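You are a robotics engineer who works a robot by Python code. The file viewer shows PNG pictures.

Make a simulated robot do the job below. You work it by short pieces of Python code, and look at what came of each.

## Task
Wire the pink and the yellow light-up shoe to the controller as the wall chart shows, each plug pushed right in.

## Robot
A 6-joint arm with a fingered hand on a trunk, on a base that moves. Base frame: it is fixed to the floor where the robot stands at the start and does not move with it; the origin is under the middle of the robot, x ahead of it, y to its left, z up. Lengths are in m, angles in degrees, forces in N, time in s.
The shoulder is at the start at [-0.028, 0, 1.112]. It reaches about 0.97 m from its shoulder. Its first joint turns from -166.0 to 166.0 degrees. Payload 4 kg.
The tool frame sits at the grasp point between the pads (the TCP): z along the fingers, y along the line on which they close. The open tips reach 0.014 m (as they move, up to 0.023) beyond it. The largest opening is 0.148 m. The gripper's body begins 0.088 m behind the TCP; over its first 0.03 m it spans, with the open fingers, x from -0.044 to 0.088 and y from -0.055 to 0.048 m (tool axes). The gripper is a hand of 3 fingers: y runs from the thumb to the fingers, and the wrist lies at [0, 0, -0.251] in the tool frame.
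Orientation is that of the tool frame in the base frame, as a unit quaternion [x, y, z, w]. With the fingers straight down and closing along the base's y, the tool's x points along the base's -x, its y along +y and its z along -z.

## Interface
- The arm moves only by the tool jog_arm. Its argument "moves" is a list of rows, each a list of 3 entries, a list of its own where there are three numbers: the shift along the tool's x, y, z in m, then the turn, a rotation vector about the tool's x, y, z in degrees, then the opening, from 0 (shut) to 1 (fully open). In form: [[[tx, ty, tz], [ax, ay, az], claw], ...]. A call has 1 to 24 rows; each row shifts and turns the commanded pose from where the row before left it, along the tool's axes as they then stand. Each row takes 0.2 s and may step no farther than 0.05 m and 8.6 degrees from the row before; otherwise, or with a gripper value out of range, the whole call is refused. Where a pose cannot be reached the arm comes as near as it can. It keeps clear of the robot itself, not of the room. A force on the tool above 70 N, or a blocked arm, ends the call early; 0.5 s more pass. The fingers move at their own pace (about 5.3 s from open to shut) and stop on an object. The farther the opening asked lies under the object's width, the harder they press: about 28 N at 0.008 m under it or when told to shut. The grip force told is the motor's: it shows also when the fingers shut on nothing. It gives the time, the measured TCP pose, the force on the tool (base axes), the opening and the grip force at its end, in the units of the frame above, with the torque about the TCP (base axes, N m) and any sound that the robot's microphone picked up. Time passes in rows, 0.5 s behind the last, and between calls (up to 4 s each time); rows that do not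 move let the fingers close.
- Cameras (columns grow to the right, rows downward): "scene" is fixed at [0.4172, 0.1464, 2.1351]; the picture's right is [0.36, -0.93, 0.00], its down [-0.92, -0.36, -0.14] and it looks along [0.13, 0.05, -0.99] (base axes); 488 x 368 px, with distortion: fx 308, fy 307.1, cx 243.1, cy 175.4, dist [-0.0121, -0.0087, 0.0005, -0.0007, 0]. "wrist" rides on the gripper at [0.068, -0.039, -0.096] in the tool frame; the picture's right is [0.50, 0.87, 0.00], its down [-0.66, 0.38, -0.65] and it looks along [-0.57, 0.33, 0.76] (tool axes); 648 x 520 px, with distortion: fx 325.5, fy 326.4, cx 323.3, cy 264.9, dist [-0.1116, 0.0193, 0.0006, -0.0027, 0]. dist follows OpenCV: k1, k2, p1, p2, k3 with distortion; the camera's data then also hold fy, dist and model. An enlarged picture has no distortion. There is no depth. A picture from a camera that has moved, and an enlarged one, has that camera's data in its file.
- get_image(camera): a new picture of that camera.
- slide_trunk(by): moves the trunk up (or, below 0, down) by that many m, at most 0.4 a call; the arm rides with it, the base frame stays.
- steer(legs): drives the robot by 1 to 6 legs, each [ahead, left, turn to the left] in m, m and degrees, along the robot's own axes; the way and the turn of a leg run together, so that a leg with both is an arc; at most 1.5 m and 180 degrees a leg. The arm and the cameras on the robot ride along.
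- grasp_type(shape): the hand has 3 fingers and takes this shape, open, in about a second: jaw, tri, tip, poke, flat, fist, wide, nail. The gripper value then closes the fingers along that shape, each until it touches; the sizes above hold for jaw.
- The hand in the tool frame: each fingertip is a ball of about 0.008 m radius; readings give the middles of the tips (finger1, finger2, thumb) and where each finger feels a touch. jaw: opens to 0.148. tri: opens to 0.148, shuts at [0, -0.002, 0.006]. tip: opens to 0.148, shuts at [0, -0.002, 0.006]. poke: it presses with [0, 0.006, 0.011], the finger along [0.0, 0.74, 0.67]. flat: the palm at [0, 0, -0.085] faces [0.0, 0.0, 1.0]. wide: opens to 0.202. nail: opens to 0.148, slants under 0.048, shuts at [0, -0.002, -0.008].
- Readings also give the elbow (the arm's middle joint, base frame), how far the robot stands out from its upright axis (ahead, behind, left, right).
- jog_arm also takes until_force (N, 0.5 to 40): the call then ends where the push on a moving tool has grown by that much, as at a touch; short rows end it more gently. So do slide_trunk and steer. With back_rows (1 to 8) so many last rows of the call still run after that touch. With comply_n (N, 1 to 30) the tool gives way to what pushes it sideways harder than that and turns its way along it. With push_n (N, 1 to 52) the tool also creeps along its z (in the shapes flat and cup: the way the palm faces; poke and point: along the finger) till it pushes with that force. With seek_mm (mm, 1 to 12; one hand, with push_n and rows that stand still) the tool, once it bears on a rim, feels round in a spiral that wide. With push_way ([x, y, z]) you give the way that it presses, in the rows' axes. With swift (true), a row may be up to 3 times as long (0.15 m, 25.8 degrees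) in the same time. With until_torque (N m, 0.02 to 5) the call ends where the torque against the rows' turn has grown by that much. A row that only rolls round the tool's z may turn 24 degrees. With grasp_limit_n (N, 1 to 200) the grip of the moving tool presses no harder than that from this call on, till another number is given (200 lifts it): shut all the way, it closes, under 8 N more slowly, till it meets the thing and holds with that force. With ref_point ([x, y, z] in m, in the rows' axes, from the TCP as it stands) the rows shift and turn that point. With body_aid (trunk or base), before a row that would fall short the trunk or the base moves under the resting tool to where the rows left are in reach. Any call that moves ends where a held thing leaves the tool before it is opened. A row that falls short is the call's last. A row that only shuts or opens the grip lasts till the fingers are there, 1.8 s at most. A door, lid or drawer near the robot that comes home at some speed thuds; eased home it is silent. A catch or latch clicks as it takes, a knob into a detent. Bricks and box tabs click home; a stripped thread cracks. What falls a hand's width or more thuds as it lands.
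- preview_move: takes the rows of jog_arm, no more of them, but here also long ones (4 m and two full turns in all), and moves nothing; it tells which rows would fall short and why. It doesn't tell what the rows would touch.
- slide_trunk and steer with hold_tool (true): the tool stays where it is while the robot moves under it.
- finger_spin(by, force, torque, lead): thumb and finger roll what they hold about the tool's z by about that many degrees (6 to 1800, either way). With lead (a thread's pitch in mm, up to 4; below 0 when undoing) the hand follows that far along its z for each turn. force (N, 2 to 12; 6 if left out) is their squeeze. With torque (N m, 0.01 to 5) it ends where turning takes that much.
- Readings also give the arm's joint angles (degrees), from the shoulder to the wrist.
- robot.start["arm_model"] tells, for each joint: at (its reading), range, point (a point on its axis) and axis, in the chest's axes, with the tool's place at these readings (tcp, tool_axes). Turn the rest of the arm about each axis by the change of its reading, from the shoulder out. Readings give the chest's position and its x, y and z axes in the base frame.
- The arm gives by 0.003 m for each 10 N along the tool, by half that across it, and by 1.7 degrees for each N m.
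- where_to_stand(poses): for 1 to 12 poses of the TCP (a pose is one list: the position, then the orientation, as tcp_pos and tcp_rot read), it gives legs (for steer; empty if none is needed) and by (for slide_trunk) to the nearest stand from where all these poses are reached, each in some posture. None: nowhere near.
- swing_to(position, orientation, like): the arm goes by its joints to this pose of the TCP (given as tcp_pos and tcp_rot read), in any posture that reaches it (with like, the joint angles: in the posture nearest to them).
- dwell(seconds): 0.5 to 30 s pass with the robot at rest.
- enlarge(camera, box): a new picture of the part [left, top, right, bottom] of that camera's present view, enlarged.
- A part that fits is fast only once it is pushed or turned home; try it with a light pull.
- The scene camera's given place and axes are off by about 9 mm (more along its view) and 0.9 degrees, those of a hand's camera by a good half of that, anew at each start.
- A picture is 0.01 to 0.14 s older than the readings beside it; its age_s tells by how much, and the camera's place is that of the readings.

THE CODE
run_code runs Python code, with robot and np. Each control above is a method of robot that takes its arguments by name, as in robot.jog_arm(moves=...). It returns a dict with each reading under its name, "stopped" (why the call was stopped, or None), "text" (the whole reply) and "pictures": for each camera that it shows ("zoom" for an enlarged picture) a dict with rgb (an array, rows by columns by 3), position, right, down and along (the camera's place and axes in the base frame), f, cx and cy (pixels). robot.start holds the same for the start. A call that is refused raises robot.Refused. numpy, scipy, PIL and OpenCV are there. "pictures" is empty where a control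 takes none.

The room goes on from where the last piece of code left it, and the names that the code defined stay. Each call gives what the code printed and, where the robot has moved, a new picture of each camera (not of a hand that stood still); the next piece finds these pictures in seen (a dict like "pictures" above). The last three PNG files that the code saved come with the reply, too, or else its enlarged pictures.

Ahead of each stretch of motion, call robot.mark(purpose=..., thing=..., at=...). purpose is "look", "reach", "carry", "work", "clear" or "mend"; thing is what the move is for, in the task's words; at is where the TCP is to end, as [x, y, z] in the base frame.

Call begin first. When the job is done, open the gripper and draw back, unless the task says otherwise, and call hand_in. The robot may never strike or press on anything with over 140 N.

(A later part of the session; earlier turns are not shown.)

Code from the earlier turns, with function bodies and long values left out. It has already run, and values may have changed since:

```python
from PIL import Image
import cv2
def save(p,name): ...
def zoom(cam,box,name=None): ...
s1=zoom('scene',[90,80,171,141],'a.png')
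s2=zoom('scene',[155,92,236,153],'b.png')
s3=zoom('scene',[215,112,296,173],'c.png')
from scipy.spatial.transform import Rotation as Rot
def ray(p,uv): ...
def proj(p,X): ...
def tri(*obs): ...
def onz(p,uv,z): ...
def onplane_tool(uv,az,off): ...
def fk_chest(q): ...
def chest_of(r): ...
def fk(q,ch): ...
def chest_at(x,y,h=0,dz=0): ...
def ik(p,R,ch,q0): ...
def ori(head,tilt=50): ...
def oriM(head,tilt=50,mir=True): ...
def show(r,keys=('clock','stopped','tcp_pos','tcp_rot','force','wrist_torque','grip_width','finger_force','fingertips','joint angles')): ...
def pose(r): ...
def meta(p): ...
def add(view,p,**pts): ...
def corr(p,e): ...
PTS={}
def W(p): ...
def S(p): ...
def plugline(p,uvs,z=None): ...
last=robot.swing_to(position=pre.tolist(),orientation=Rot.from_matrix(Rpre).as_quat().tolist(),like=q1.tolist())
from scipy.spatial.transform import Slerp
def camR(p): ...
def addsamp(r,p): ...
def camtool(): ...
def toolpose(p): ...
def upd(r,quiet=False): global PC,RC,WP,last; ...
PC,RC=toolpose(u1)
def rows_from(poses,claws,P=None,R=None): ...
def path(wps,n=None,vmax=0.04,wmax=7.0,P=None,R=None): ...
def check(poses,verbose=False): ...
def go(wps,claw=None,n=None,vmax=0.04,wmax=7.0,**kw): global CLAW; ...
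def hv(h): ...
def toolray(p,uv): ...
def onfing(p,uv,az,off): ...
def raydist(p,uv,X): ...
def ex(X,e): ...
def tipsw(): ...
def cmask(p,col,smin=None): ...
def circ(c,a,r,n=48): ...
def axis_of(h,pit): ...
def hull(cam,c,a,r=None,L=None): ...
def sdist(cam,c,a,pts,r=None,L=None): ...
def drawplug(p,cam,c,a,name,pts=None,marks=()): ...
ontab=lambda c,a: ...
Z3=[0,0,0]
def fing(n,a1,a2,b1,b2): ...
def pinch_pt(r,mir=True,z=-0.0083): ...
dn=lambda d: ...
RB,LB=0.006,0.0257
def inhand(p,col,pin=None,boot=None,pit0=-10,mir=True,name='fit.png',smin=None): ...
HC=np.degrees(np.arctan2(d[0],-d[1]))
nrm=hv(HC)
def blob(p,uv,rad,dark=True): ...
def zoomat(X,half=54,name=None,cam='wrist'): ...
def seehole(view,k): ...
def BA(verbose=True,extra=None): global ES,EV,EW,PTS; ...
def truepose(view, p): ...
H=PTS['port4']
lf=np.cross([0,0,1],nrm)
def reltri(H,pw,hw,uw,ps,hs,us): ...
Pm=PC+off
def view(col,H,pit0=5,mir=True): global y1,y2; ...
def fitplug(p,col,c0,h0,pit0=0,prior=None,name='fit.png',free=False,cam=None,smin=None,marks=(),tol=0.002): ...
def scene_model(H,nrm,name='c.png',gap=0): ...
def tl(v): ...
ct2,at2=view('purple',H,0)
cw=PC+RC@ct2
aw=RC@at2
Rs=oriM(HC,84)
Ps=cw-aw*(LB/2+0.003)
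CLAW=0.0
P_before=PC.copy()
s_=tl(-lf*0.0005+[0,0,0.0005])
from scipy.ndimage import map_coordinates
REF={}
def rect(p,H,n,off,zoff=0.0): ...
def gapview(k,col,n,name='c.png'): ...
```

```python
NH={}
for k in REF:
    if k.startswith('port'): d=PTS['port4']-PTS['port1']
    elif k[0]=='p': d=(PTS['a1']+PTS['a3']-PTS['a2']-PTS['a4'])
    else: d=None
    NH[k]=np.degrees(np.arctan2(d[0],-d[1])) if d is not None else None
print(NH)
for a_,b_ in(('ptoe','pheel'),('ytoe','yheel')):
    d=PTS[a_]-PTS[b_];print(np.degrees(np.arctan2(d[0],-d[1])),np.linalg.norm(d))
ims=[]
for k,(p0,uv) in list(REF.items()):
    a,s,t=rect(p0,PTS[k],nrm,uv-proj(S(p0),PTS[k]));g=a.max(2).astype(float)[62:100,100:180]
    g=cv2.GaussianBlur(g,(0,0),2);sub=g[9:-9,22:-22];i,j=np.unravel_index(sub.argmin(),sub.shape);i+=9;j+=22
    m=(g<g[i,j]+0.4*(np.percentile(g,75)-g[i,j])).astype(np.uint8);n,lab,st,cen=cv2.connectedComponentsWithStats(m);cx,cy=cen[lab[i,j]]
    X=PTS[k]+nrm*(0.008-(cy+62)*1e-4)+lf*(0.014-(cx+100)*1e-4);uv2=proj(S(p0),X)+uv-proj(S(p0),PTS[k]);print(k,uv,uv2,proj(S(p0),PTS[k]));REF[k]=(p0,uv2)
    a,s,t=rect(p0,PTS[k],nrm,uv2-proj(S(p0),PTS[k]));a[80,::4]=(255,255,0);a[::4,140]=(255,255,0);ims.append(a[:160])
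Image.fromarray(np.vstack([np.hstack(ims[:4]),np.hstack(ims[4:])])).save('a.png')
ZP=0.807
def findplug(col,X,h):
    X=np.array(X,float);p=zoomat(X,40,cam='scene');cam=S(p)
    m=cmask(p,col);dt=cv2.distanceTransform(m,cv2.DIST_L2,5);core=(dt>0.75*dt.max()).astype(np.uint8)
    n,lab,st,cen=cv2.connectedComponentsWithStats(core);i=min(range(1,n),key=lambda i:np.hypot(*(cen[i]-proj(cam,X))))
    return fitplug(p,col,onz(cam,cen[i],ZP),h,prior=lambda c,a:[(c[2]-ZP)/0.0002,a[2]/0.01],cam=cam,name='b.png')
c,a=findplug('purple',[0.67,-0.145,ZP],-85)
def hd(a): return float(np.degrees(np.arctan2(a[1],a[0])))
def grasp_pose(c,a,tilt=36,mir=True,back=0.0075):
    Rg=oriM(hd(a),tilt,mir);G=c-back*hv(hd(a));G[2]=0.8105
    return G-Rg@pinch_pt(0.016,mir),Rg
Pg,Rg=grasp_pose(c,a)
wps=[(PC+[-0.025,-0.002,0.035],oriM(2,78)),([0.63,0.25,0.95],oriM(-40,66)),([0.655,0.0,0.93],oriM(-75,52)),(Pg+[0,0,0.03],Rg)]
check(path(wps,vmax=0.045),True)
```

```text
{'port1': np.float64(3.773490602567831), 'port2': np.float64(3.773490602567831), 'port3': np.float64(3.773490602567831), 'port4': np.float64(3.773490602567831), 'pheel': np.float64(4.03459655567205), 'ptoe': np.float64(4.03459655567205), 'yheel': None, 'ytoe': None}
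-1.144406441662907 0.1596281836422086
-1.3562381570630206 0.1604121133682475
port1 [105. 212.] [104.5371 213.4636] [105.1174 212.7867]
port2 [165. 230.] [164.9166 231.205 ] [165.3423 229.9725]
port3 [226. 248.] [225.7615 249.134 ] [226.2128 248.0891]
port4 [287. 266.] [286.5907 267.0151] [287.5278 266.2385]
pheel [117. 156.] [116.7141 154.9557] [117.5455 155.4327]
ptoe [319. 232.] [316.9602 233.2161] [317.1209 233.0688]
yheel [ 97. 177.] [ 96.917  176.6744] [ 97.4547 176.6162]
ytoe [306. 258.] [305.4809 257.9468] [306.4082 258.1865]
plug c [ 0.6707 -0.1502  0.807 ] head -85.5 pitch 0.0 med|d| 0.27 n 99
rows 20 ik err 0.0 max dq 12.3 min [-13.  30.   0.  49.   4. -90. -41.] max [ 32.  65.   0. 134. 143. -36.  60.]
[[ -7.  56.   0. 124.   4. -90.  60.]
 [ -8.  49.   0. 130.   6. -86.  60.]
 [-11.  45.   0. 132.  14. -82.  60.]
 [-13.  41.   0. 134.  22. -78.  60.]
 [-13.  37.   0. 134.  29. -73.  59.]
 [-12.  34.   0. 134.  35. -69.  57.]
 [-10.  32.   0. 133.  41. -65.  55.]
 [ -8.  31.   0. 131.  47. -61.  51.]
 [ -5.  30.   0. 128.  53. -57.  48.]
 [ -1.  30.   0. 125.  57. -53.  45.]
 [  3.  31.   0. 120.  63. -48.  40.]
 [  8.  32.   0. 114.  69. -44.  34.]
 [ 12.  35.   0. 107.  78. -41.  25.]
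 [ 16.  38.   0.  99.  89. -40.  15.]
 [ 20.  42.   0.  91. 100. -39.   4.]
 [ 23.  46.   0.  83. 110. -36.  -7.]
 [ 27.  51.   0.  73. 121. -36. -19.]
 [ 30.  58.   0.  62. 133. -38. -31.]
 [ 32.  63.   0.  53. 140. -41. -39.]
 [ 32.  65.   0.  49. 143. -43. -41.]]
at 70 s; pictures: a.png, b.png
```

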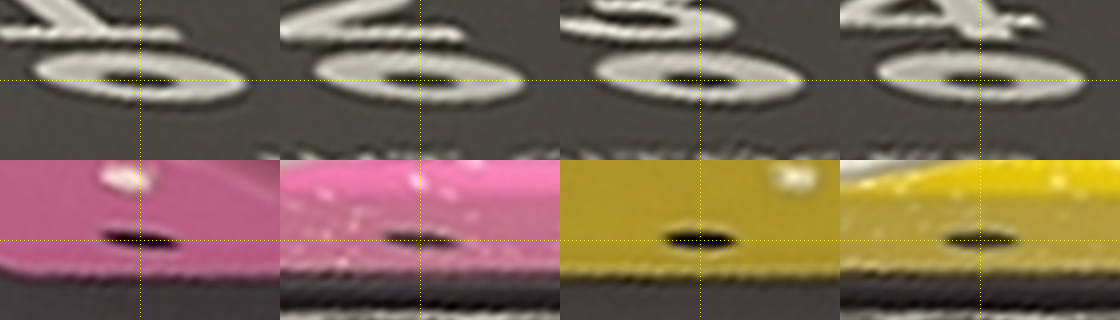

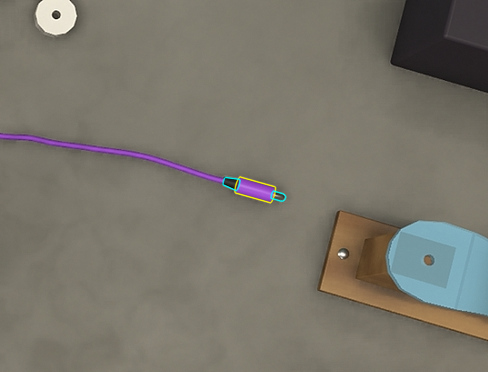

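```python
OPEN=0.14
def release(n,F):
    global CLAW
    CLAW=OPEN;u=F/2000
    rows=[[tl(-n*u*0.4),Z3,0.0]]*2+[[tl(-n*u*0.2),Z3,OPEN],[tl(-n*0.0005),Z3,OPEN],[tl(-n*0.002),Z3,OPEN],[tl(-n*0.008),Z3,OPEN],[tl(-n*0.012+[0,0,0.006]),Z3,OPEN]]
    upd(robot.jog_arm(moves=rows))
robot.mark(purpose='clear',thing='purple plug in port 4',at=(PC-nrm*0.022+[0,0,0.006]).tolist())
release(nrm,20.8)
_=gapview('port4','purple',nrm)
robot.mark(purpose='reach',thing='purple lead, right plug',at=Pg.tolist())
wps=[(PC+[-0.012,-0.002,0.035],oriM(2,78)),([0.63,0.25,0.95],oriM(-40,66)),([0.655,0.0,0.93],oriM(-75,52)),(Pg+[0,0,0.022],Rg)]
go(wps,vmax=0.045)
def lookplug(col,c,a):
    p=zoomat(c,80);return fitplug(p,col,c,hd(a),prior=ontab,marks=tipsw(),tol=0.004)
c,a=lookplug('purple',c,a)
_=gapview('port4','purple',nrm)
```

```text
clock: 71.6
tcp_pos: [0.6505, 0.4182, 0.8603]
force: [0.6, 0.0, -0.5]
wrist_torque: [0.02, -0.05, 0.01]
grip_width: 0.0215
finger_force: 0.1
fingertips: [[0.0166, 0.0086, -0.0082], [-0.0159, 0.0088, -0.008], [-0.0002, -0.0177, -0.0078]]
joint angles: [-7.0, 57.1, 0.0, 126.5, 3.6, -95.9, 60.1]
joints allow a turn about the tool's z of: [110.0, -230.0]
PC [0.651  0.4181 0.8607]
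port4 front edge 1.5  rear edge -26.2  boot end -36.4 mm
rows 20 ik err 0.0 max dq 12.1 min [-13.  30.   0.  49.   4. -94. -41.] max [ 32.  66.   0. 135. 142. -36.  61.]
clock: 76.0
tcp_pos: [0.6741, -0.153, 0.8324]
force: [-1.0, 0.2, 0.4]
wrist_torque: [-0.02, 0.01, -0.06]
grip_width: 0.0215
finger_force: 0.1
fingertips: [[0.0166, 0.0086, -0.0082], [-0.0159, 0.0088, -0.008], [-0.0002, -0.0177, -0.0078]]
joint angles: [32.1, 66.3, 0.0, 48.1, 142.1, -42.8, -40.6]
joints allow a turn about the tool's z of: [210.0, -130.0]
PC [ 0.6742 -0.1521  0.8324]
err [0.0032 0.0019 0.0019] [-0.3467  0.3081  0.1017]
plug c [ 0.6704 -0.1436  0.8075] head -86.0 pitch -1.2 med|d| 0.29 n 302
port4 front edge 1.5  rear edge -26.2  boot end -36.5 mm
at 76 s; pictures: scene, wrist, fit.png, c.png
```

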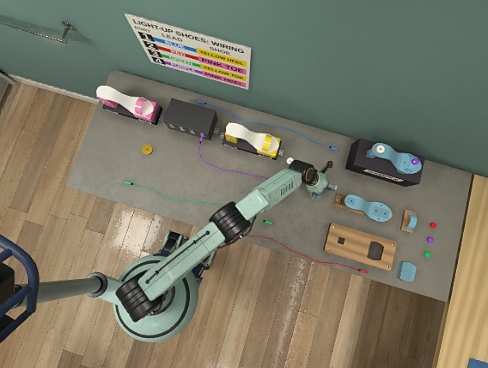

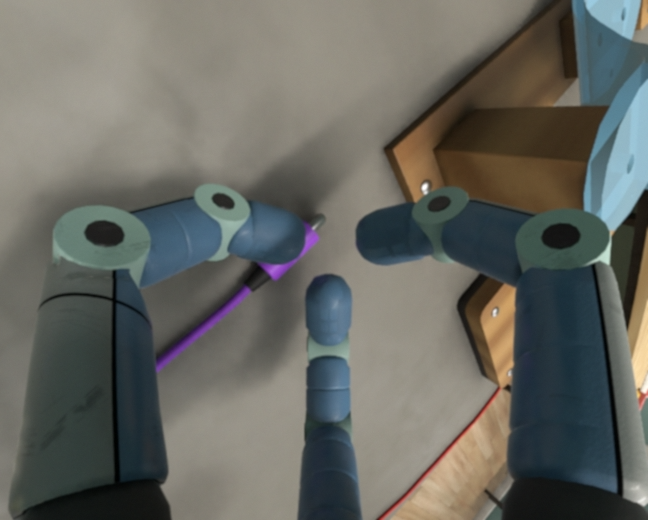

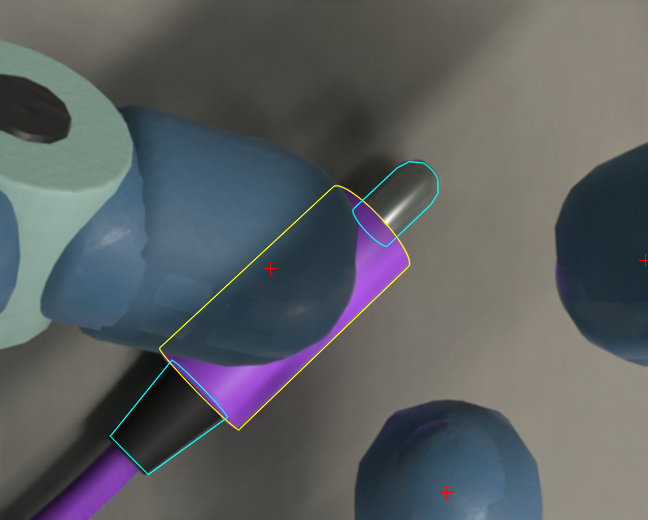

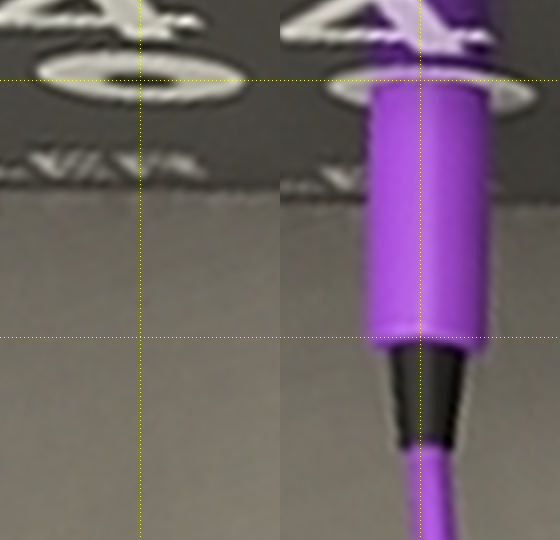

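```python
LB=0.026;PIN=LB/2+0.0067
def sync():
    global PC,RC,WP
    WP=robot.get_image(camera='wrist')['pictures']['wrist'];PC,RC=toolpose(WP)
def lookplug(col,c,a):
    sync();p=zoomat(c,80);c,a=fitplug(p,col,c,hd(a),prior=ontab,marks=tipsw(),tol=0.004)
    T=tipsw();lo=np.argsort(T[:,2])[:2];mid=T[lo].mean(0);f=hv(hd(a))
    print('pinch rel plug: along %.4f left %.4f z %.4f'%((mid-c)@f,(mid-c)@np.cross([0,0,1],f),(mid-c)[2]));return c,a
def descend(col,c,a,mir=True):
    Pg,Rg=grasp_pose(c,a,mir=mir)
    go([(Pg+[0,0,0.012],Rg),(Pg+[0,0,-0.006],Rg)],vmax=0.0045,until_force=3)
    return lookplug(col,c,a)
c,a=lookplug('purple',c,a)
c,a=descend('purple',c,a)
```

```text
plug c [ 0.6701 -0.1437  0.8071] head -85.4 pitch -0.2 med|d| 0.27 n 300
pinch rel plug: along -0.0033 left 0.0032 z 0.0262
rows 9 ik err 0.0 max dq 1.0 min [ 32.  66.   0.  48. 140. -43. -40.] max [ 32.  68.   0.  50. 142. -40. -38.]
clock: 78.2
tcp_pos: [0.6698, -0.1487, 0.8086]
force: [-0.8, 0.2, -0.7]
wrist_torque: [0.05, 0.0, 0.01]
grip_width: 0.0205
finger_force: 0.1
fingertips: [[0.0166, 0.0086, -0.0082], [-0.0159, 0.0088, -0.008], [-0.0002, -0.0177, -0.0078]]
touch: [-, -, [-0.0052, -0.0416, -0.0068]]
joint angles: [32.0, 67.2, 0.0, 50.5, 140.1, -39.8, -37.4]
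joints allow a turn about the tool's z of: [210.0, -130.0]
stopped in row 8: the force on the tool changed by as much as was asked; the commanded pose now lies on the row's line, as far along as the tool got
PC [ 0.6684 -0.1487  0.8082]
err [-0.002  -0.0012  0.0057] [-0.1589 -0.291   0.0519]
plug c [ 0.6699 -0.1437  0.8065] head -84.9 pitch -0.2 med|d| 0.25 n 413
pinch rel plug: along -0.0072 left -0.0020 z 0.0027
at 78 s; pictures: scene, wrist, fit.png
```

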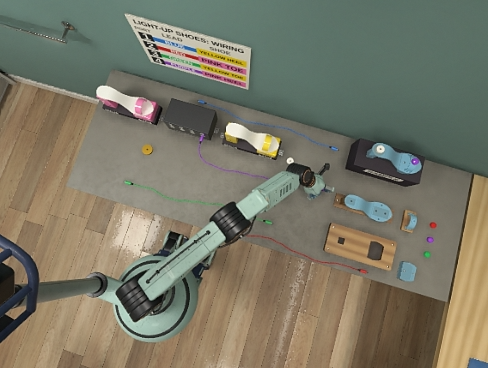

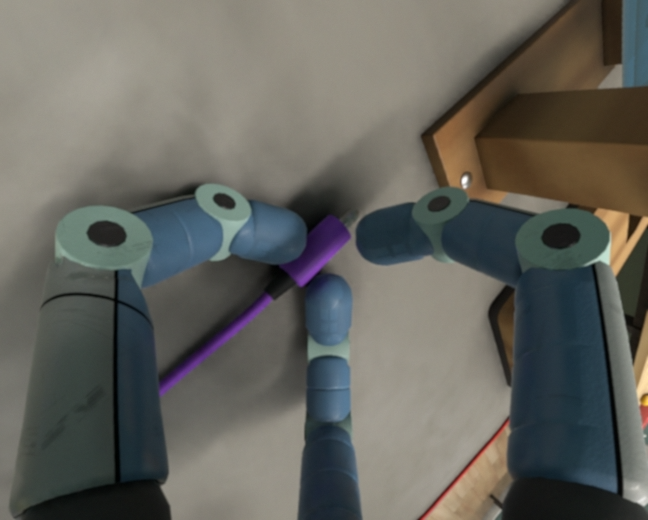

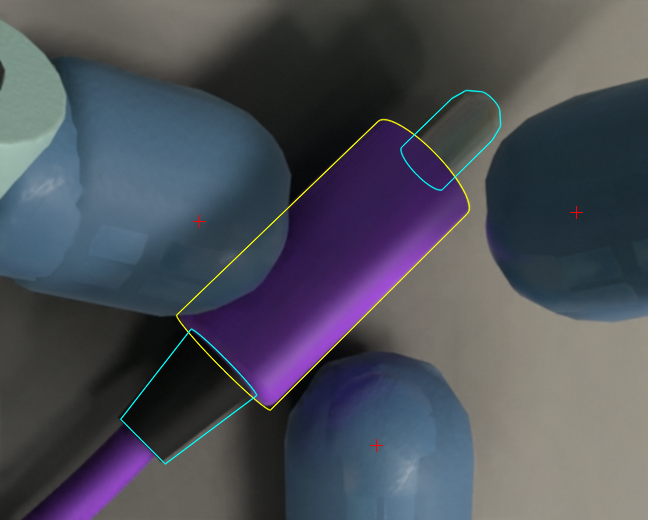

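```python
HC=4.0;nrm=hv(HC);lf=np.cross([0,0,1],nrm)
def shut(c,a,mir=True):
    global CLAW
    T=tipsw();lo=np.argsort(T[:,2])[:2];mid=T[lo].mean(0);f=hv(hd(a));l=np.cross([0,0,1],f)
    e=-((mid-c)@l+(0.0005 if mir else -0.0005))*l-((mid-c)@f+0.0073)*f
    if np.linalg.norm(e)<0.0007: e=e*0
    CLAW=0.0
    upd(robot.jog_arm(moves=[[tl(e+[0,0,-0.0004]),Z3,0.0],[dn(0.0008),Z3,0.0],[Z3,Z3,0.0],[Z3,Z3,0.0],[Z3,Z3,0.0]],grasp_limit_n=7))
    return last
def ntouch(): return sum(1 for t in last.get('touch',[]) if isinstance(t,(list,tuple,np.ndarray)) and len(t)==3)
shut(c,a);print(last.get('touch'),ntouch())
if ntouch()==3 and last['grip_width']>0.005:
    robot.mark(purpose='carry',thing='purple lead, right plug to the pink heel',at=[0.659,0.852,0.851])
    go([(PC+[0,0.004,0.03],RC)],vmax=0.008)
    y1=zoom('wrist',[245,180,405,320],'a.png');ct,at=inhand(y1,'purple')
```

```text
clock: 79.7
tcp_pos: [0.6695, -0.1478, 0.8071]
force: [-0.8, -0.1, 1.0]
mean force: [0.19, -0.41, 1.28]
wrist_torque: [-0.02, 0.02, -0.01]
grip_width: 0.0083
finger_force: 5.0
fingertips: [[0.0063, 0.0029, -0.0119], [-0.0123, 0.0089, -0.0075], [-0.0003, -0.0129, -0.0074]]
touch: [[0.0001, 0.0019, -0.0036], [-0.0104, 0.0024, -0.001], [-0.0042, -0.0078, -0.0011]]
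joint angles: [31.9, 67.4, 0.0, 50.2, 140.0, -39.9, -37.3]
joints allow a turn about the tool's z of: [210.0, -130.0]
PC [ 0.6704 -0.1476  0.8071]
[[0.0001, 0.0019, -0.0036], [-0.0104, 0.0024, -0.001], [-0.0042, -0.0078, -0.0011]] 3
rows 6 ik err 0.0 max dq 1.1 min [ 32.  64.   0.  50. 140. -41. -38.] max [ 32.  67.   0.  53. 141. -40. -37.]
clock: 81.2
tcp_pos: [0.6719, -0.1435, 0.8389]
force: [0.6, -0.6, -0.9]
wrist_torque: [0.0, 0.0, 0.03]
grip_width: 0.0076
finger_force: 4.5
fingertips: [[0.0073, 0.0038, -0.0092], [-0.0119, 0.0082, -0.0083], [-0.0003, -0.0129, -0.0074]]
touch: [[0.0009, 0.0028, -0.0017], [-0.0102, 0.002, -0.0012], [-0.005, -0.0077, -0.0012]]
joint angles: [31.8, 63.8, 0.0, 52.7, 140.8, -40.9, -38.3]
joints allow a turn about the tool's z of: [210.0, -130.0]
PC [ 0.671  -0.1441  0.8375]
err [ 0.0006 -0.0004  0.0005] [0.0283 0.1277 0.1012]
plug c [ 0.6697 -0.1409  0.835 ] head -83.9 pitch -5.0 med|d| 0.35 n 175
in hand: top -0.0042 left -0.0010 z 0.0001 | rel tilt 41.2 yaw 1.3
at 81 s; pictures: scene, wrist, a.png, fit.png
```

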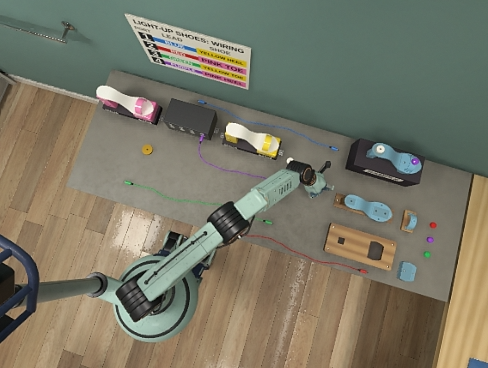

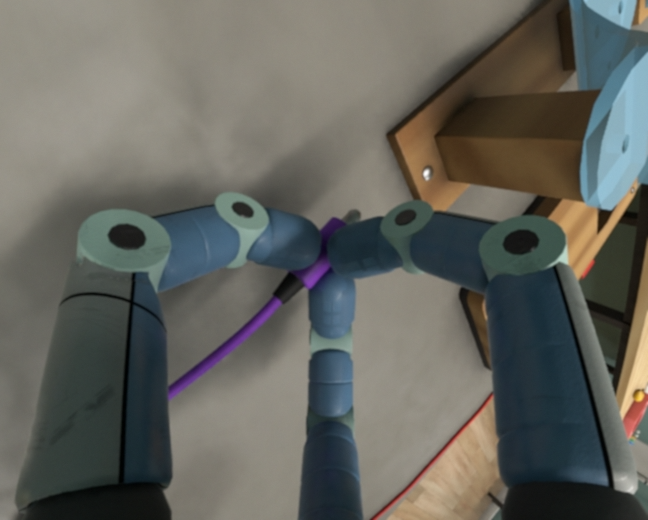

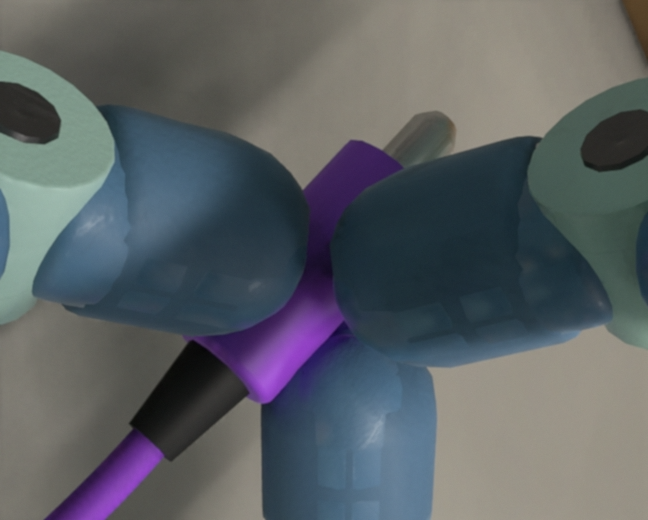

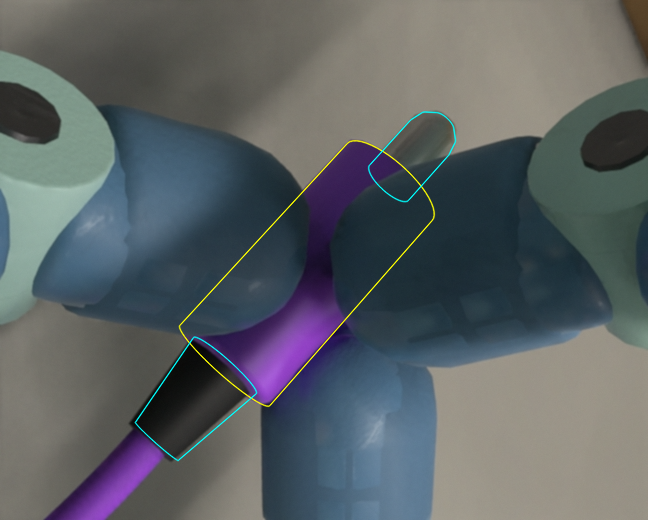

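```python
LB=0.0256;PIN=0.0196
ct,at=inhand(y1,'purple',name=None)
def prepose(k,ct,at,mir=True,tilt=66,d=0.013):
    Ri=oriM(HC,tilt,mir);return PTS[k]-d*nrm-Ri@(ct+at*PIN),Ri
K='pheel';Pi,Ri=prepose(K,ct,at,d=0.016)
robot.mark(purpose='carry',thing='purple lead, right plug to the pink heel',at=Pi.tolist())
wps=[([0.665,-0.08,0.93],oriM(-80,46)),([0.645,0.16,1.04],oriM(-50,58)),([0.63,0.45,1.08],oriM(-5,64)),([0.63,0.73,0.98],oriM(10,66)),(Pi+[-0.018,-0.008,0.02],Ri),(Pi,Ri)]
go(wps,vmax=0.034)
sync();y1=zoom('wrist',[255,140,435,300],'a.png');ct,at=inhand(y1,'purple',pit0=20)
print(proj(W(y1),PTS[K]))
```

```text
plug c [ 0.6705 -0.1405  0.8362] head -84.1 pitch -4.6 med|d| 0.33 n 175
in hand: top -0.0037 left -0.0002 z -0.0011 | rel tilt 40.7 yaw 1.1
rows 36 ik err 0.0 max dq 7.8 min [-54.   6.   0.  54.  41. -54. -37.] max [ 32.  63.   0. 134. 140. -33.  35.]
clock: 89.4
tcp_pos: [0.6576, 0.8537, 0.8538]
force: [-0.5, 0.1, 0.0]
wrist_torque: [0.0, 0.02, 0.0]
grip_width: 0.0088
finger_force: 4.9
fingertips: [[0.0066, 0.0041, -0.0091], [-0.0119, 0.0082, -0.0083], [-0.0003, -0.0129, -0.0074]]
touch: [[0.0016, 0.0019, -0.0025], [-0.0097, 0.0018, -0.001], [-0.0052, -0.0081, -0.0019]]
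joint angles: [-52.4, 63.3, 0.0, 76.5, 67.2, -52.2, 21.5]
joints allow a turn about the tool's z of: [150.0, -190.0]
PC [0.657  0.8529 0.8529]
err [0.001  0.0001 0.0025] [ 0.1597 -0.0299 -0.2185]
plug c [0.6537 0.8532 0.8505] head 6.4 pitch 21.3 med|d| 0.38 n 156
in hand: top -0.0035 left 0.0006 z -0.0021 | rel tilt 44.7 yaw 2.5
[367.8283 178.7319]
at 89 s; pictures: scene, wrist, a.png, fit.png
```

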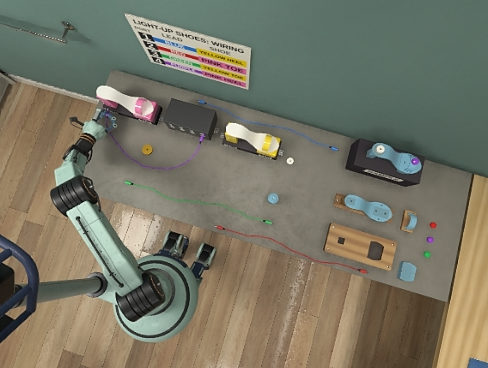

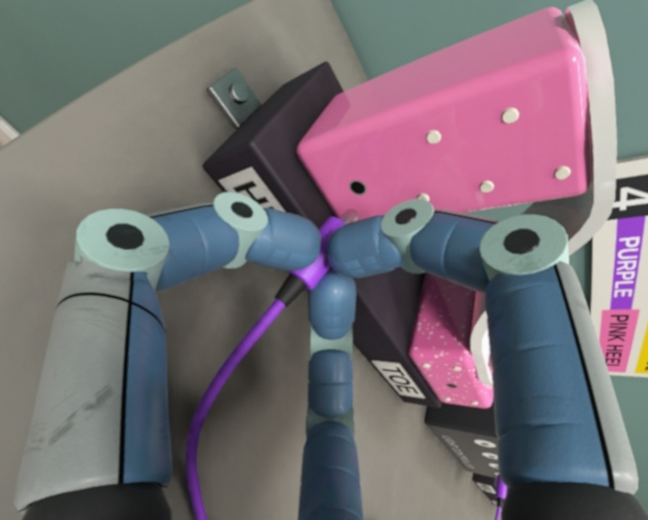

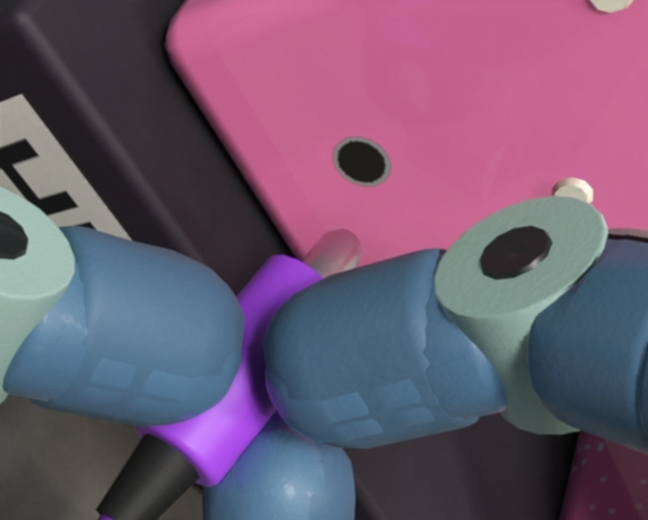

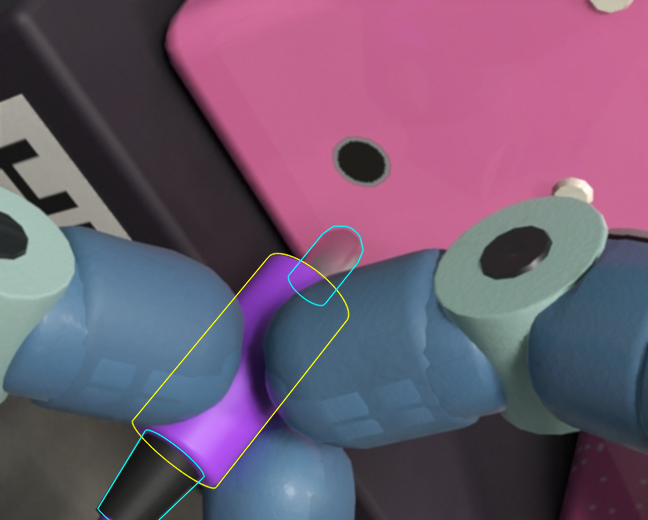

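```python
def scenecrop(H,name='b.png',marks=()):
    p=zoomat(H,40,cam='scene');cam=S(p);u,v=proj(cam,H);x0,y0=int(u-55),int(v-30)
    big=np.array(Image.fromarray(p['rgb']).crop((x0,y0,x0+100,y0+110)).resize((700,770),Image.BICUBIC))
    q=meta(p);q['f']*=7;q['cx']=(q['cx']-x0+0.5)*7-0.5;q['cy']=(q['cy']-y0+0.5)*7-0.5;q['rgb']=big.copy()
    for m in marks: cv2.drawMarker(big,tuple(int(round(v)) for v in proj(S(q),m)),(255,255,0),cv2.MARKER_CROSS,12,1)
    Image.fromarray(big).save(name);return q
pin=PC+RC@(ct+at*PIN)
y2=scenecrop(PTS[K],marks=[pin,PTS[K]]);print(proj(S(y2),pin),proj(S(y2),PTS[K]))
y3=zoom('wrist',[330,70,600,240],'a.png')
for n in ['pheel','b1','b2','b3','b4','b5']: print(n,proj(W(y3),PTS[n]))
p,cen=seehole('w7','ptoe');save(p,'c.png');p,cen=seehole('w7','pheel')
```

```text
[321.5554 340.3144] [390.8812 213.9727]
pheel [ 62.8585 367.0335]
b1 [200.1445 386.7373]
b2 [227.7053 253.9024]
b3 [344.1276 359.3771]
b4 [404.6896 195.9609]
b5 [528.2348 323.665 ]
ptoe pred [315.9 251.9] seen [314.5 244.6] dia mm 4.8
pheel pred [324.3 268.3] seen [312.3 236.6] dia mm 6.1
at 89 s; pictures: b.png, a.png, c.png
```

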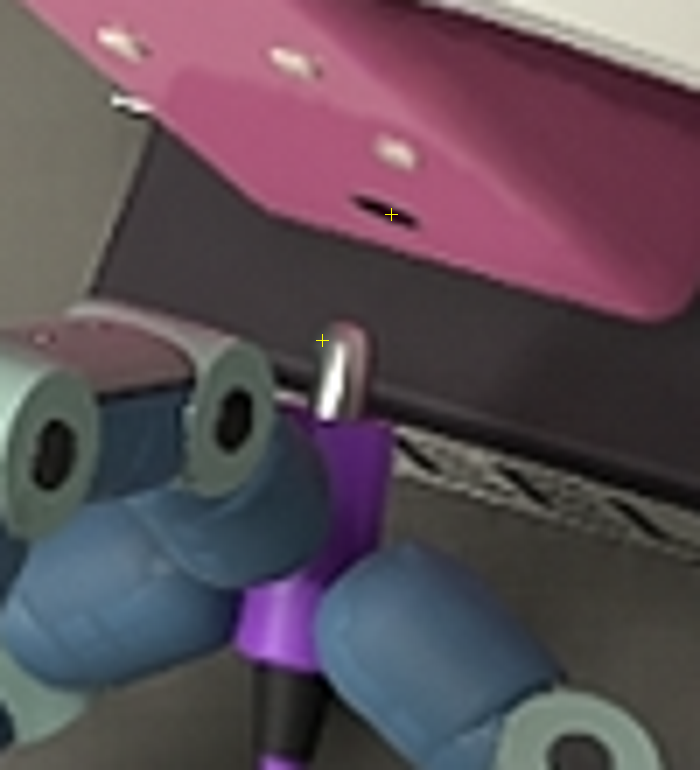

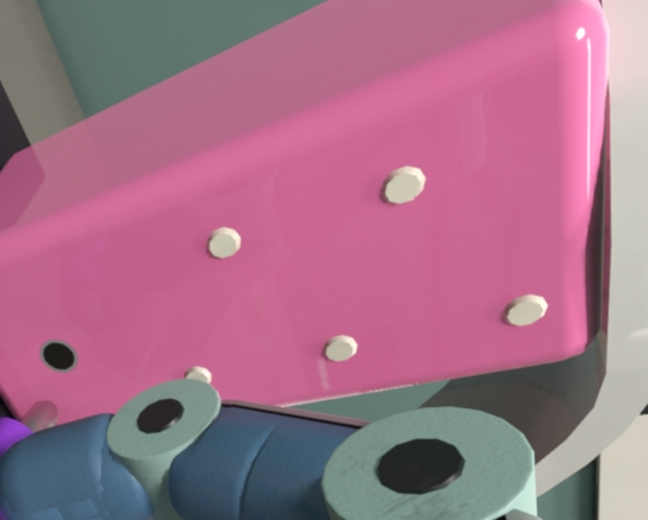

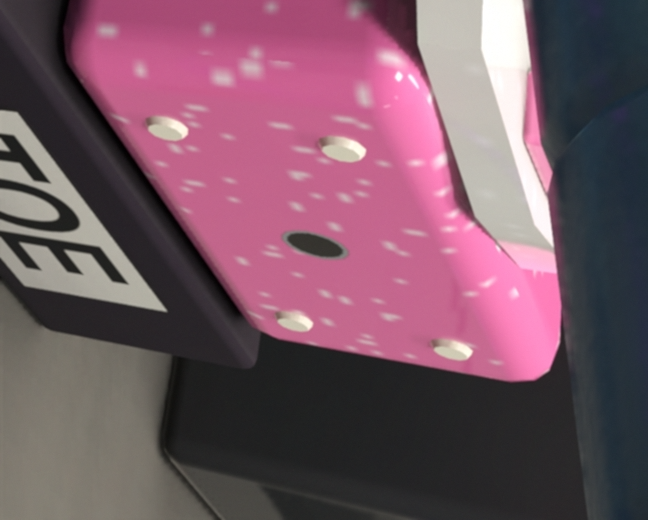

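```python
add('w7',y3,b2=(224,243),b3=(340,348),b4=(404,185),b5=(526,311))
BA(False)
H=PTS[K]
def rel(v): return 'fwd %.4f left %.4f up %.4f'%(v@nrm,v@lf,v[2])
ct,at=inhand(y1,'purple',pin=(338,251),pit0=20,name=None)
Pt,Rt=truepose('w7',y1);pin=Pt+Rt@(ct+at*PIN);print(rel(H-pin))
pin2,res=reltri(H,y1,(361.5,161),(338,251),y2,(385,212),(346,346));print(res,rel(H-pin2))
off=H-(0.3*pin+0.7*pin2)
def tomouth(off):
    global Pm
    lat=off-(off@nrm)*nrm;Pm=PC+off
    go([(Pm-0.007*nrm,RC),(Pm+0.003*nrm,RC)],vmax=0.0025,until_force=2.5)
    sync();print('depth of pin centre',(PC-Pm)@nrm)
assert np.linalg.norm(pin-pin2)<0.003
robot.mark(purpose='work',thing='purple plug into the pink heel',at=(PC+off+0.008*nrm+[0,0,0.008]).tolist())
tomouth(off)
def view(col,H,pit0=5,mir=True):
    global y1,y2
    sync();y1=zoom('wrist',[255,160,425,310]);y2=scenecrop(H)
    c_,a_=inhand(y1,col,pit0=pit0,mir=mir);cw=PC+RC@c_;aw=RC@a_
    print('body front to face %.4f'%((H-cw-aw*LB/2)@nrm));return c_,a_
ct2,at2=view('purple',H,18)
```

```text
EW [-0.0021  0.0022  0.0039 -0.0082  0.0015 -0.0055] last view [ 0.0001  0.0003  0.0002  0.     -0.     -0.0001] rms 0.49 worst [('screwP', 'w1', 1.6), ('ptoe', 'S', 1.6), ('screwR', 'w0', 1.3)]
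plug c [0.6537 0.8532 0.8507] head 5.0 pitch 19.6 med|d| 0.37 n 156
in hand: top -0.0032 left 0.0005 z -0.0021 | rel tilt 46.4 yaw 1.2
fwd 0.0164 left 0.0011 up -0.0018
[0.0003, 0.0003] fwd 0.0153 left 0.0019 up -0.0010
rows 10 ik err 0.0 max dq 0.6 min [-52.  63.   0.  73.  67. -52.  19.] max [-51.  65.   0.  77.  68. -51.  22.]
clock: 91.9
tcp_pos: [0.6737, 0.8559, 0.8517]
force: [0.2, -0.3, 0.5]
wrist_torque: [0.05, 0.03, 0.04]
grip_width: 0.0088
finger_force: 4.1
fingertips: [[0.0059, 0.0045, -0.0111], [-0.013, 0.0082, -0.0079], [-0.0003, -0.0129, -0.0074]]
touch: [[0.0001, 0.0017, -0.0031], [-0.0117, 0.0008, -0.0032], [-0.0049, -0.0079, -0.0015]]
joint angles: [-51.3, 64.6, 0.0, 73.3, 67.4, -50.8, 19.6]
joints allow a turn about the tool's z of: [150.0, -190.0]
stopped in row 10: the force on the tool changed by as much as was asked; the commanded pose now lies on the row's line, as far along as the tool got
PC [0.6731 0.8555 0.8513]
err [-0.0023 -0.0003 -0.0003] [-0.0524 -0.0794  0.024 ]
depth of pin centre 0.0006488210728343641
plug c [0.6687 0.8556 0.8485] head 6.0 pitch 20.1 med|d| 0.38 n 187
in hand: top -0.0044 left 0.0004 z -0.0029 | rel tilt 46.0 yaw 2.1
body front to face 0.0078
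at 92 s; pictures: scene, wrist, b.png, fit.png
```

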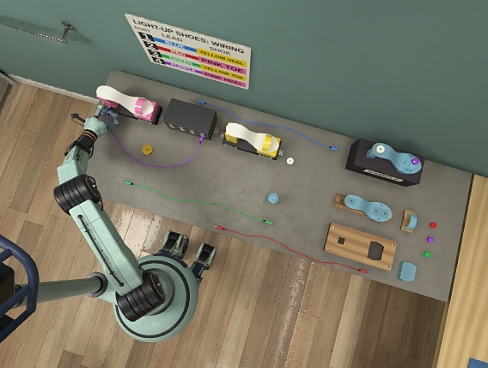

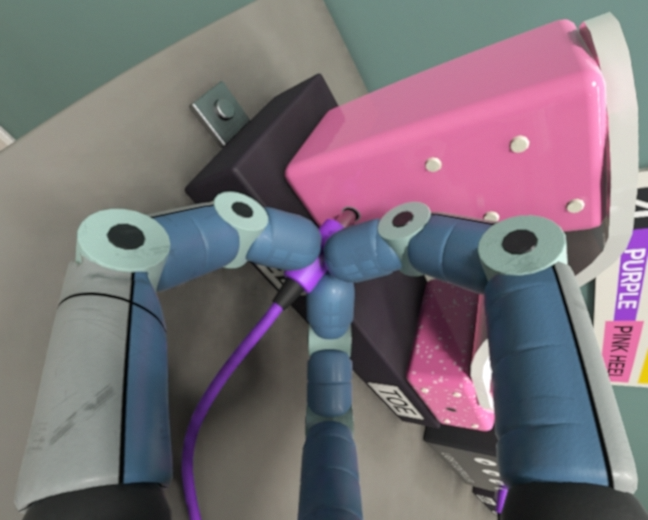

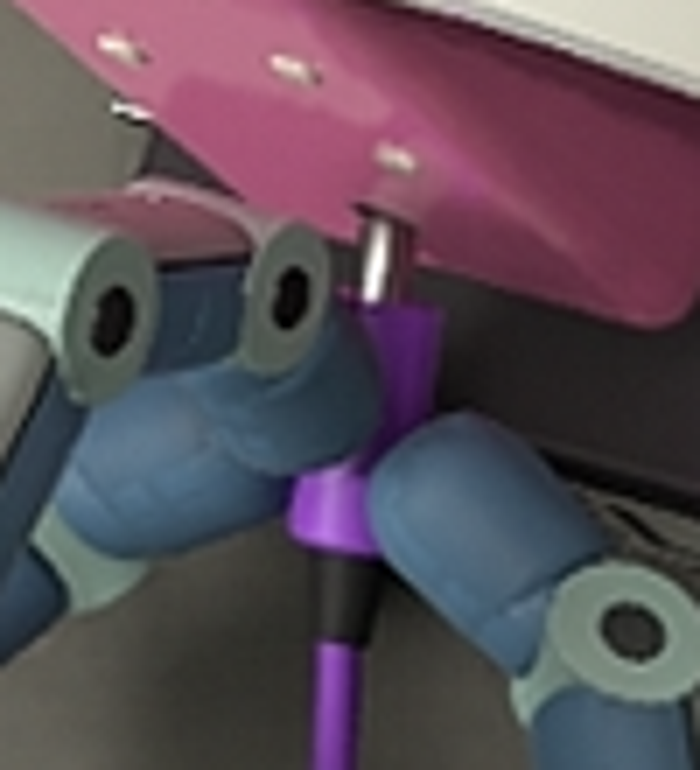

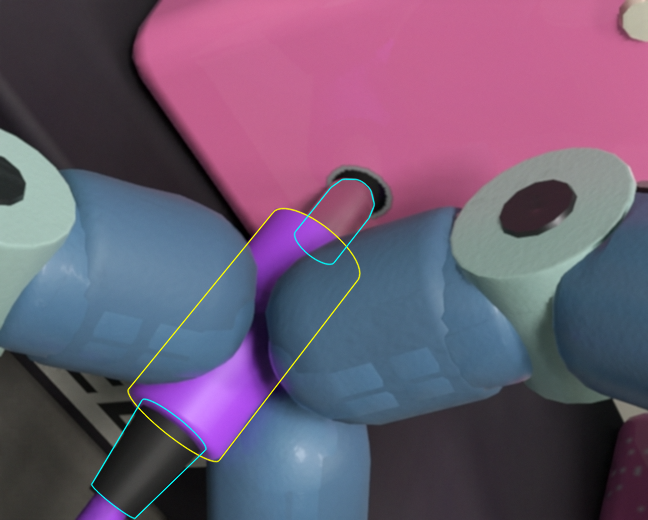

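```python
def level(ct,at,mir=True,tilt=79,n=8):
    pin=PC+RC@(ct+at*PIN);yaw=hd(RC@at)-HC
    Pe=PC+np.array([0,0,pin[2]+0.0048-PC[2]])+lf*np.radians(np.clip(yaw-1,-6,6))*0.012
    sl=Slerp([0,1],Rot.from_matrix([RC,oriM(HC,tilt,mir)]))
    poses=[(PC+(Pe-PC)*min(1,k/(n-1)),sl(k/n).as_matrix()) for k in range(1,n+1)]
    print('shift',Pe-PC);assert check(poses)
    upd(robot.jog_arm(moves=rows_from(poses,[0]*n),push_n=3,push_way=(poses[n//2][1].T@nrm).tolist()))
level(ct2,at2)
ct2,at2=view('purple',H,0)
```

```text
shift [-0.      0.0002  0.0087]
rows 8 ik err 0.0 max dq 1.6 min [-52.  65.   0.  72.  57. -63.  21.] max [-51.  69.   0.  73.  66. -52.  28.]
clock: 93.9
tcp_pos: [0.674, 0.8567, 0.8606]
force: [-1.7, 0.5, -2.8]
wrist_torque: [-0.01, 0.09, 0.03]
grip_width: 0.0088
finger_force: 6.8
fingertips: [[0.0052, 0.0031, -0.013], [-0.013, 0.0082, -0.0079], [-0.0003, -0.0129, -0.0074]]
touch: [[-0.0005, -0.0001, -0.0058], [-0.0104, 0.0013, -0.0041], [-0.0036, -0.0083, -0.0008]]
joint angles: [-52.0, 69.2, 0.0, 72.5, 56.8, -63.2, 28.2]
joints allow a turn about the tool's z of: [140.0, -200.0]
PC [0.6734 0.855  0.8615]
plug c [0.6683 0.8552 0.8568] head 4.7 pitch -0.6 med|d| 0.39 n 210
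in hand: top -0.0055 left 0.0005 z -0.0041 | rel tilt 79.5 yaw 0.8
body front to face 0.0074
at 94 s; pictures: scene, wrist, b.png, fit.png
```

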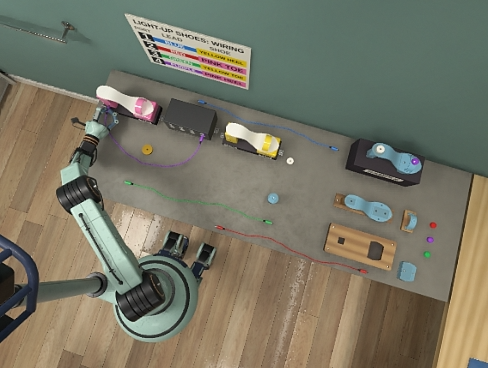

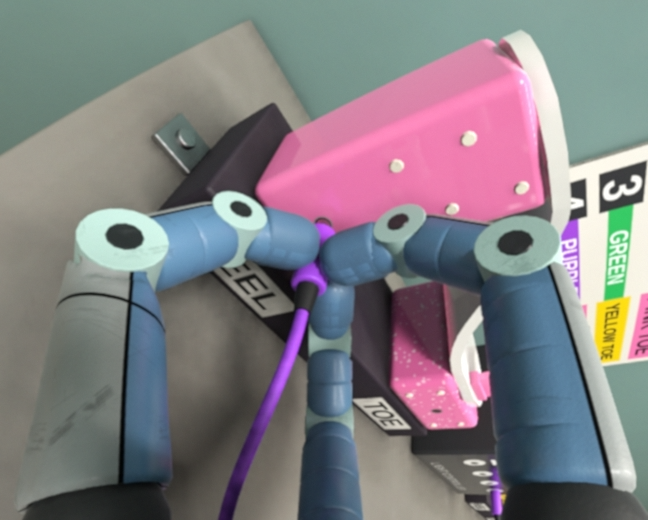

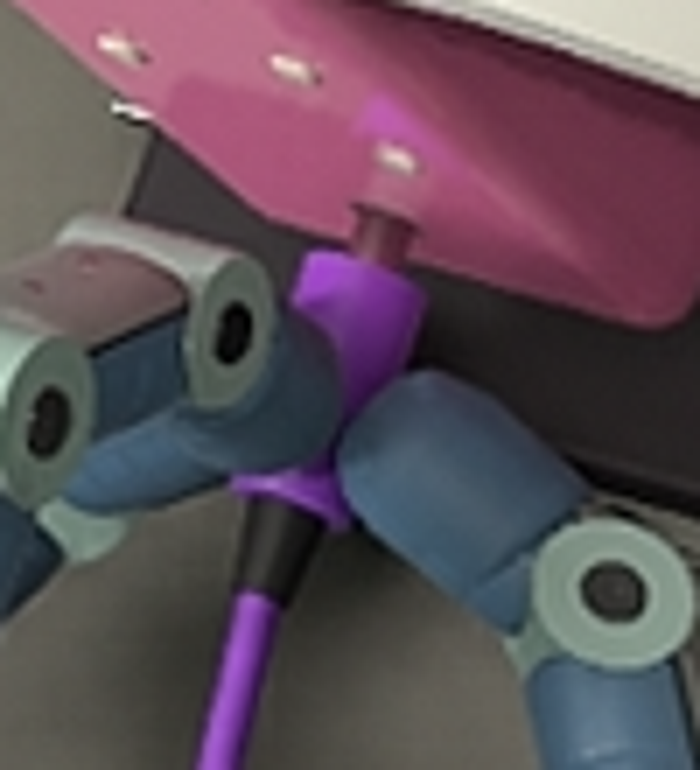

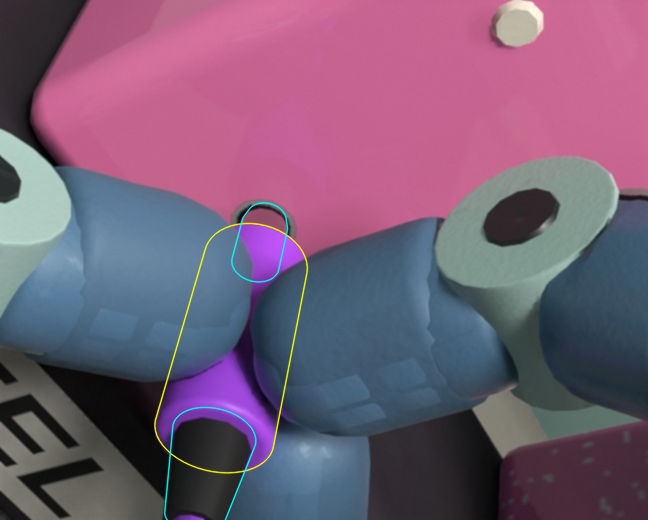

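```python
def home(F=19,n=10,down=0.0006,grip=22):
    Pb=PC.copy()
    upd(robot.jog_arm(moves=[[Z3,Z3,0.0]]*2+[[dn(down/2),Z3,0.0]]*2+[[Z3,Z3,0.0]]*(n-4),push_n=F,push_way=tl(nrm),grasp_limit_n=grip));print('moved',rel(PC-Pb))
home()
ct2,at2=view('purple',H,0);_=gapview(K,'purple',nrm)
```

```text
clock: 96.1
tcp_pos: [0.6808, 0.8567, 0.8587]
force: [-16.4, -0.3, -2.1]
mean force: [-16.74, -0.27, -2.36]
wrist_torque: [0.0, 0.22, 0.01]
grip_width: 0.0089
finger_force: 22.2
fingertips: [[0.0019, 0.0021, -0.0147], [-0.0135, 0.0062, -0.0074], [-0.0003, -0.0129, -0.0074]]
touch: [[-0.0044, -0.001, -0.0097], [-0.0114, 0.0003, -0.0017], [-0.0051, -0.0095, -0.001]]
joint angles: [-51.5, 69.8, 0.0, 70.8, 56.8, -61.9, 27.3]
joints allow a turn about the tool's z of: [140.0, -200.0]
PC [0.6802 0.857  0.8601]
moved fwd 0.0069 left 0.0015 up -0.0014
plug c [0.6725 0.8565 0.8726] head -249.9 pitch -56.2 med|d| 4.65 n 143
in hand: top 0.0108 left 0.0001 z -0.0101 | rel tilt 178.9 yaw 32.3
body front to face 0.0179
pheel front edge -5.0  rear edge -32.0  boot end -34.0 mm
at 96 s; pictures: scene, wrist, b.png, fit.png, c.png
```

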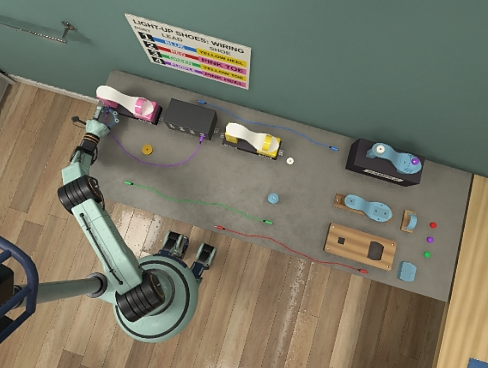

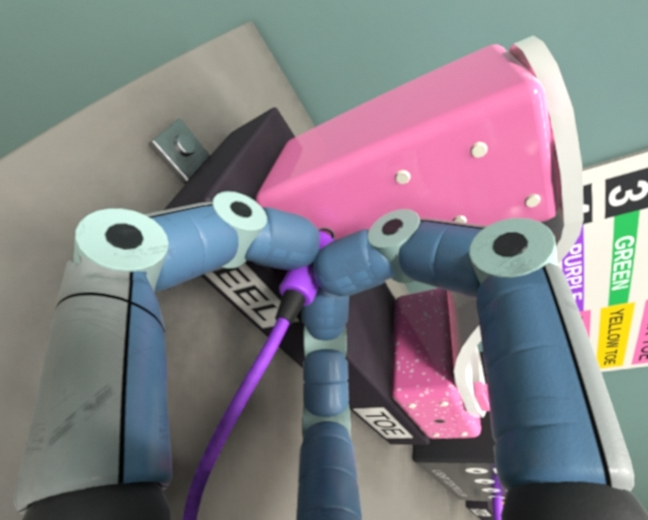

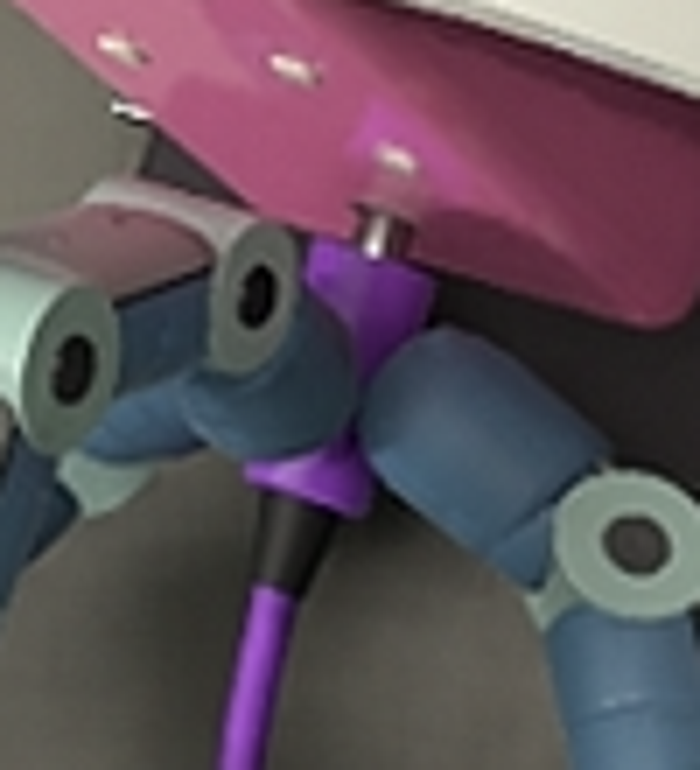

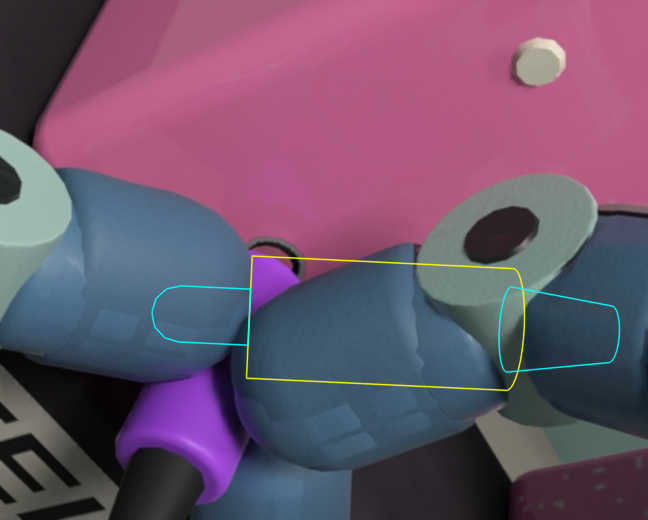

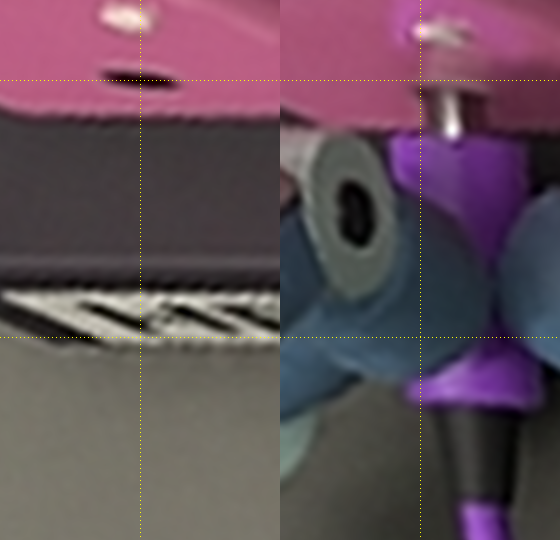

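```python
def inhand(p,col,pin=None,boot=None,pit0=-10,mir=True,name='fit.png',smin=None,z0=-0.002):
    cam=W(p);P,R=toolpose(p)
    top=R@(np.array([0.866,0.5,0]) if mir else np.array([0,-1.,0]));zz=R[:,2];left=np.cross(top,zz)
    f=np.cross(left,[0,0,1]);f/=np.linalg.norm(f);h0=np.degrees(np.arctan2(f[1],f[0]))
    def pr(c,a):
        o=[((c-P)@left-0.0003)/0.001,(a@left)/0.08]
        if pin is not None: o+=list((proj(cam,c+a*PIN)-pin)/1.5)
        if boot is not None: o+=list((proj(cam,c-a*(LB/2+0.01))-boot)/2.0)
        return o
    c,a=fitplug(p,col,P-0.005*top+z0*zz,h0,pit0,prior=pr,name=name,smin=smin,tol=0.003)
    print('in hand: top %.4f left %.4f z %.4f | rel tilt %.1f yaw %.1f'%((c-P)@top,(c-P)@left,(c-P)@zz,np.degrees(np.arctan2(a@zz,a@top)),np.degrees(np.arcsin(a@left))))
    return R.T@(c-P),R.T@a
ct2,at2=inhand(y1,'purple',pit0=8,z0=-0.008)
```

```text
plug c [0.6717 0.8565 0.8537] head 1.4 pitch 9.4 med|d| 0.41 n 213
in hand: top -0.0079 left 0.0001 z -0.0071 | rel tilt 69.1 yaw -2.7
at 96 s; pictures: fit.png
```

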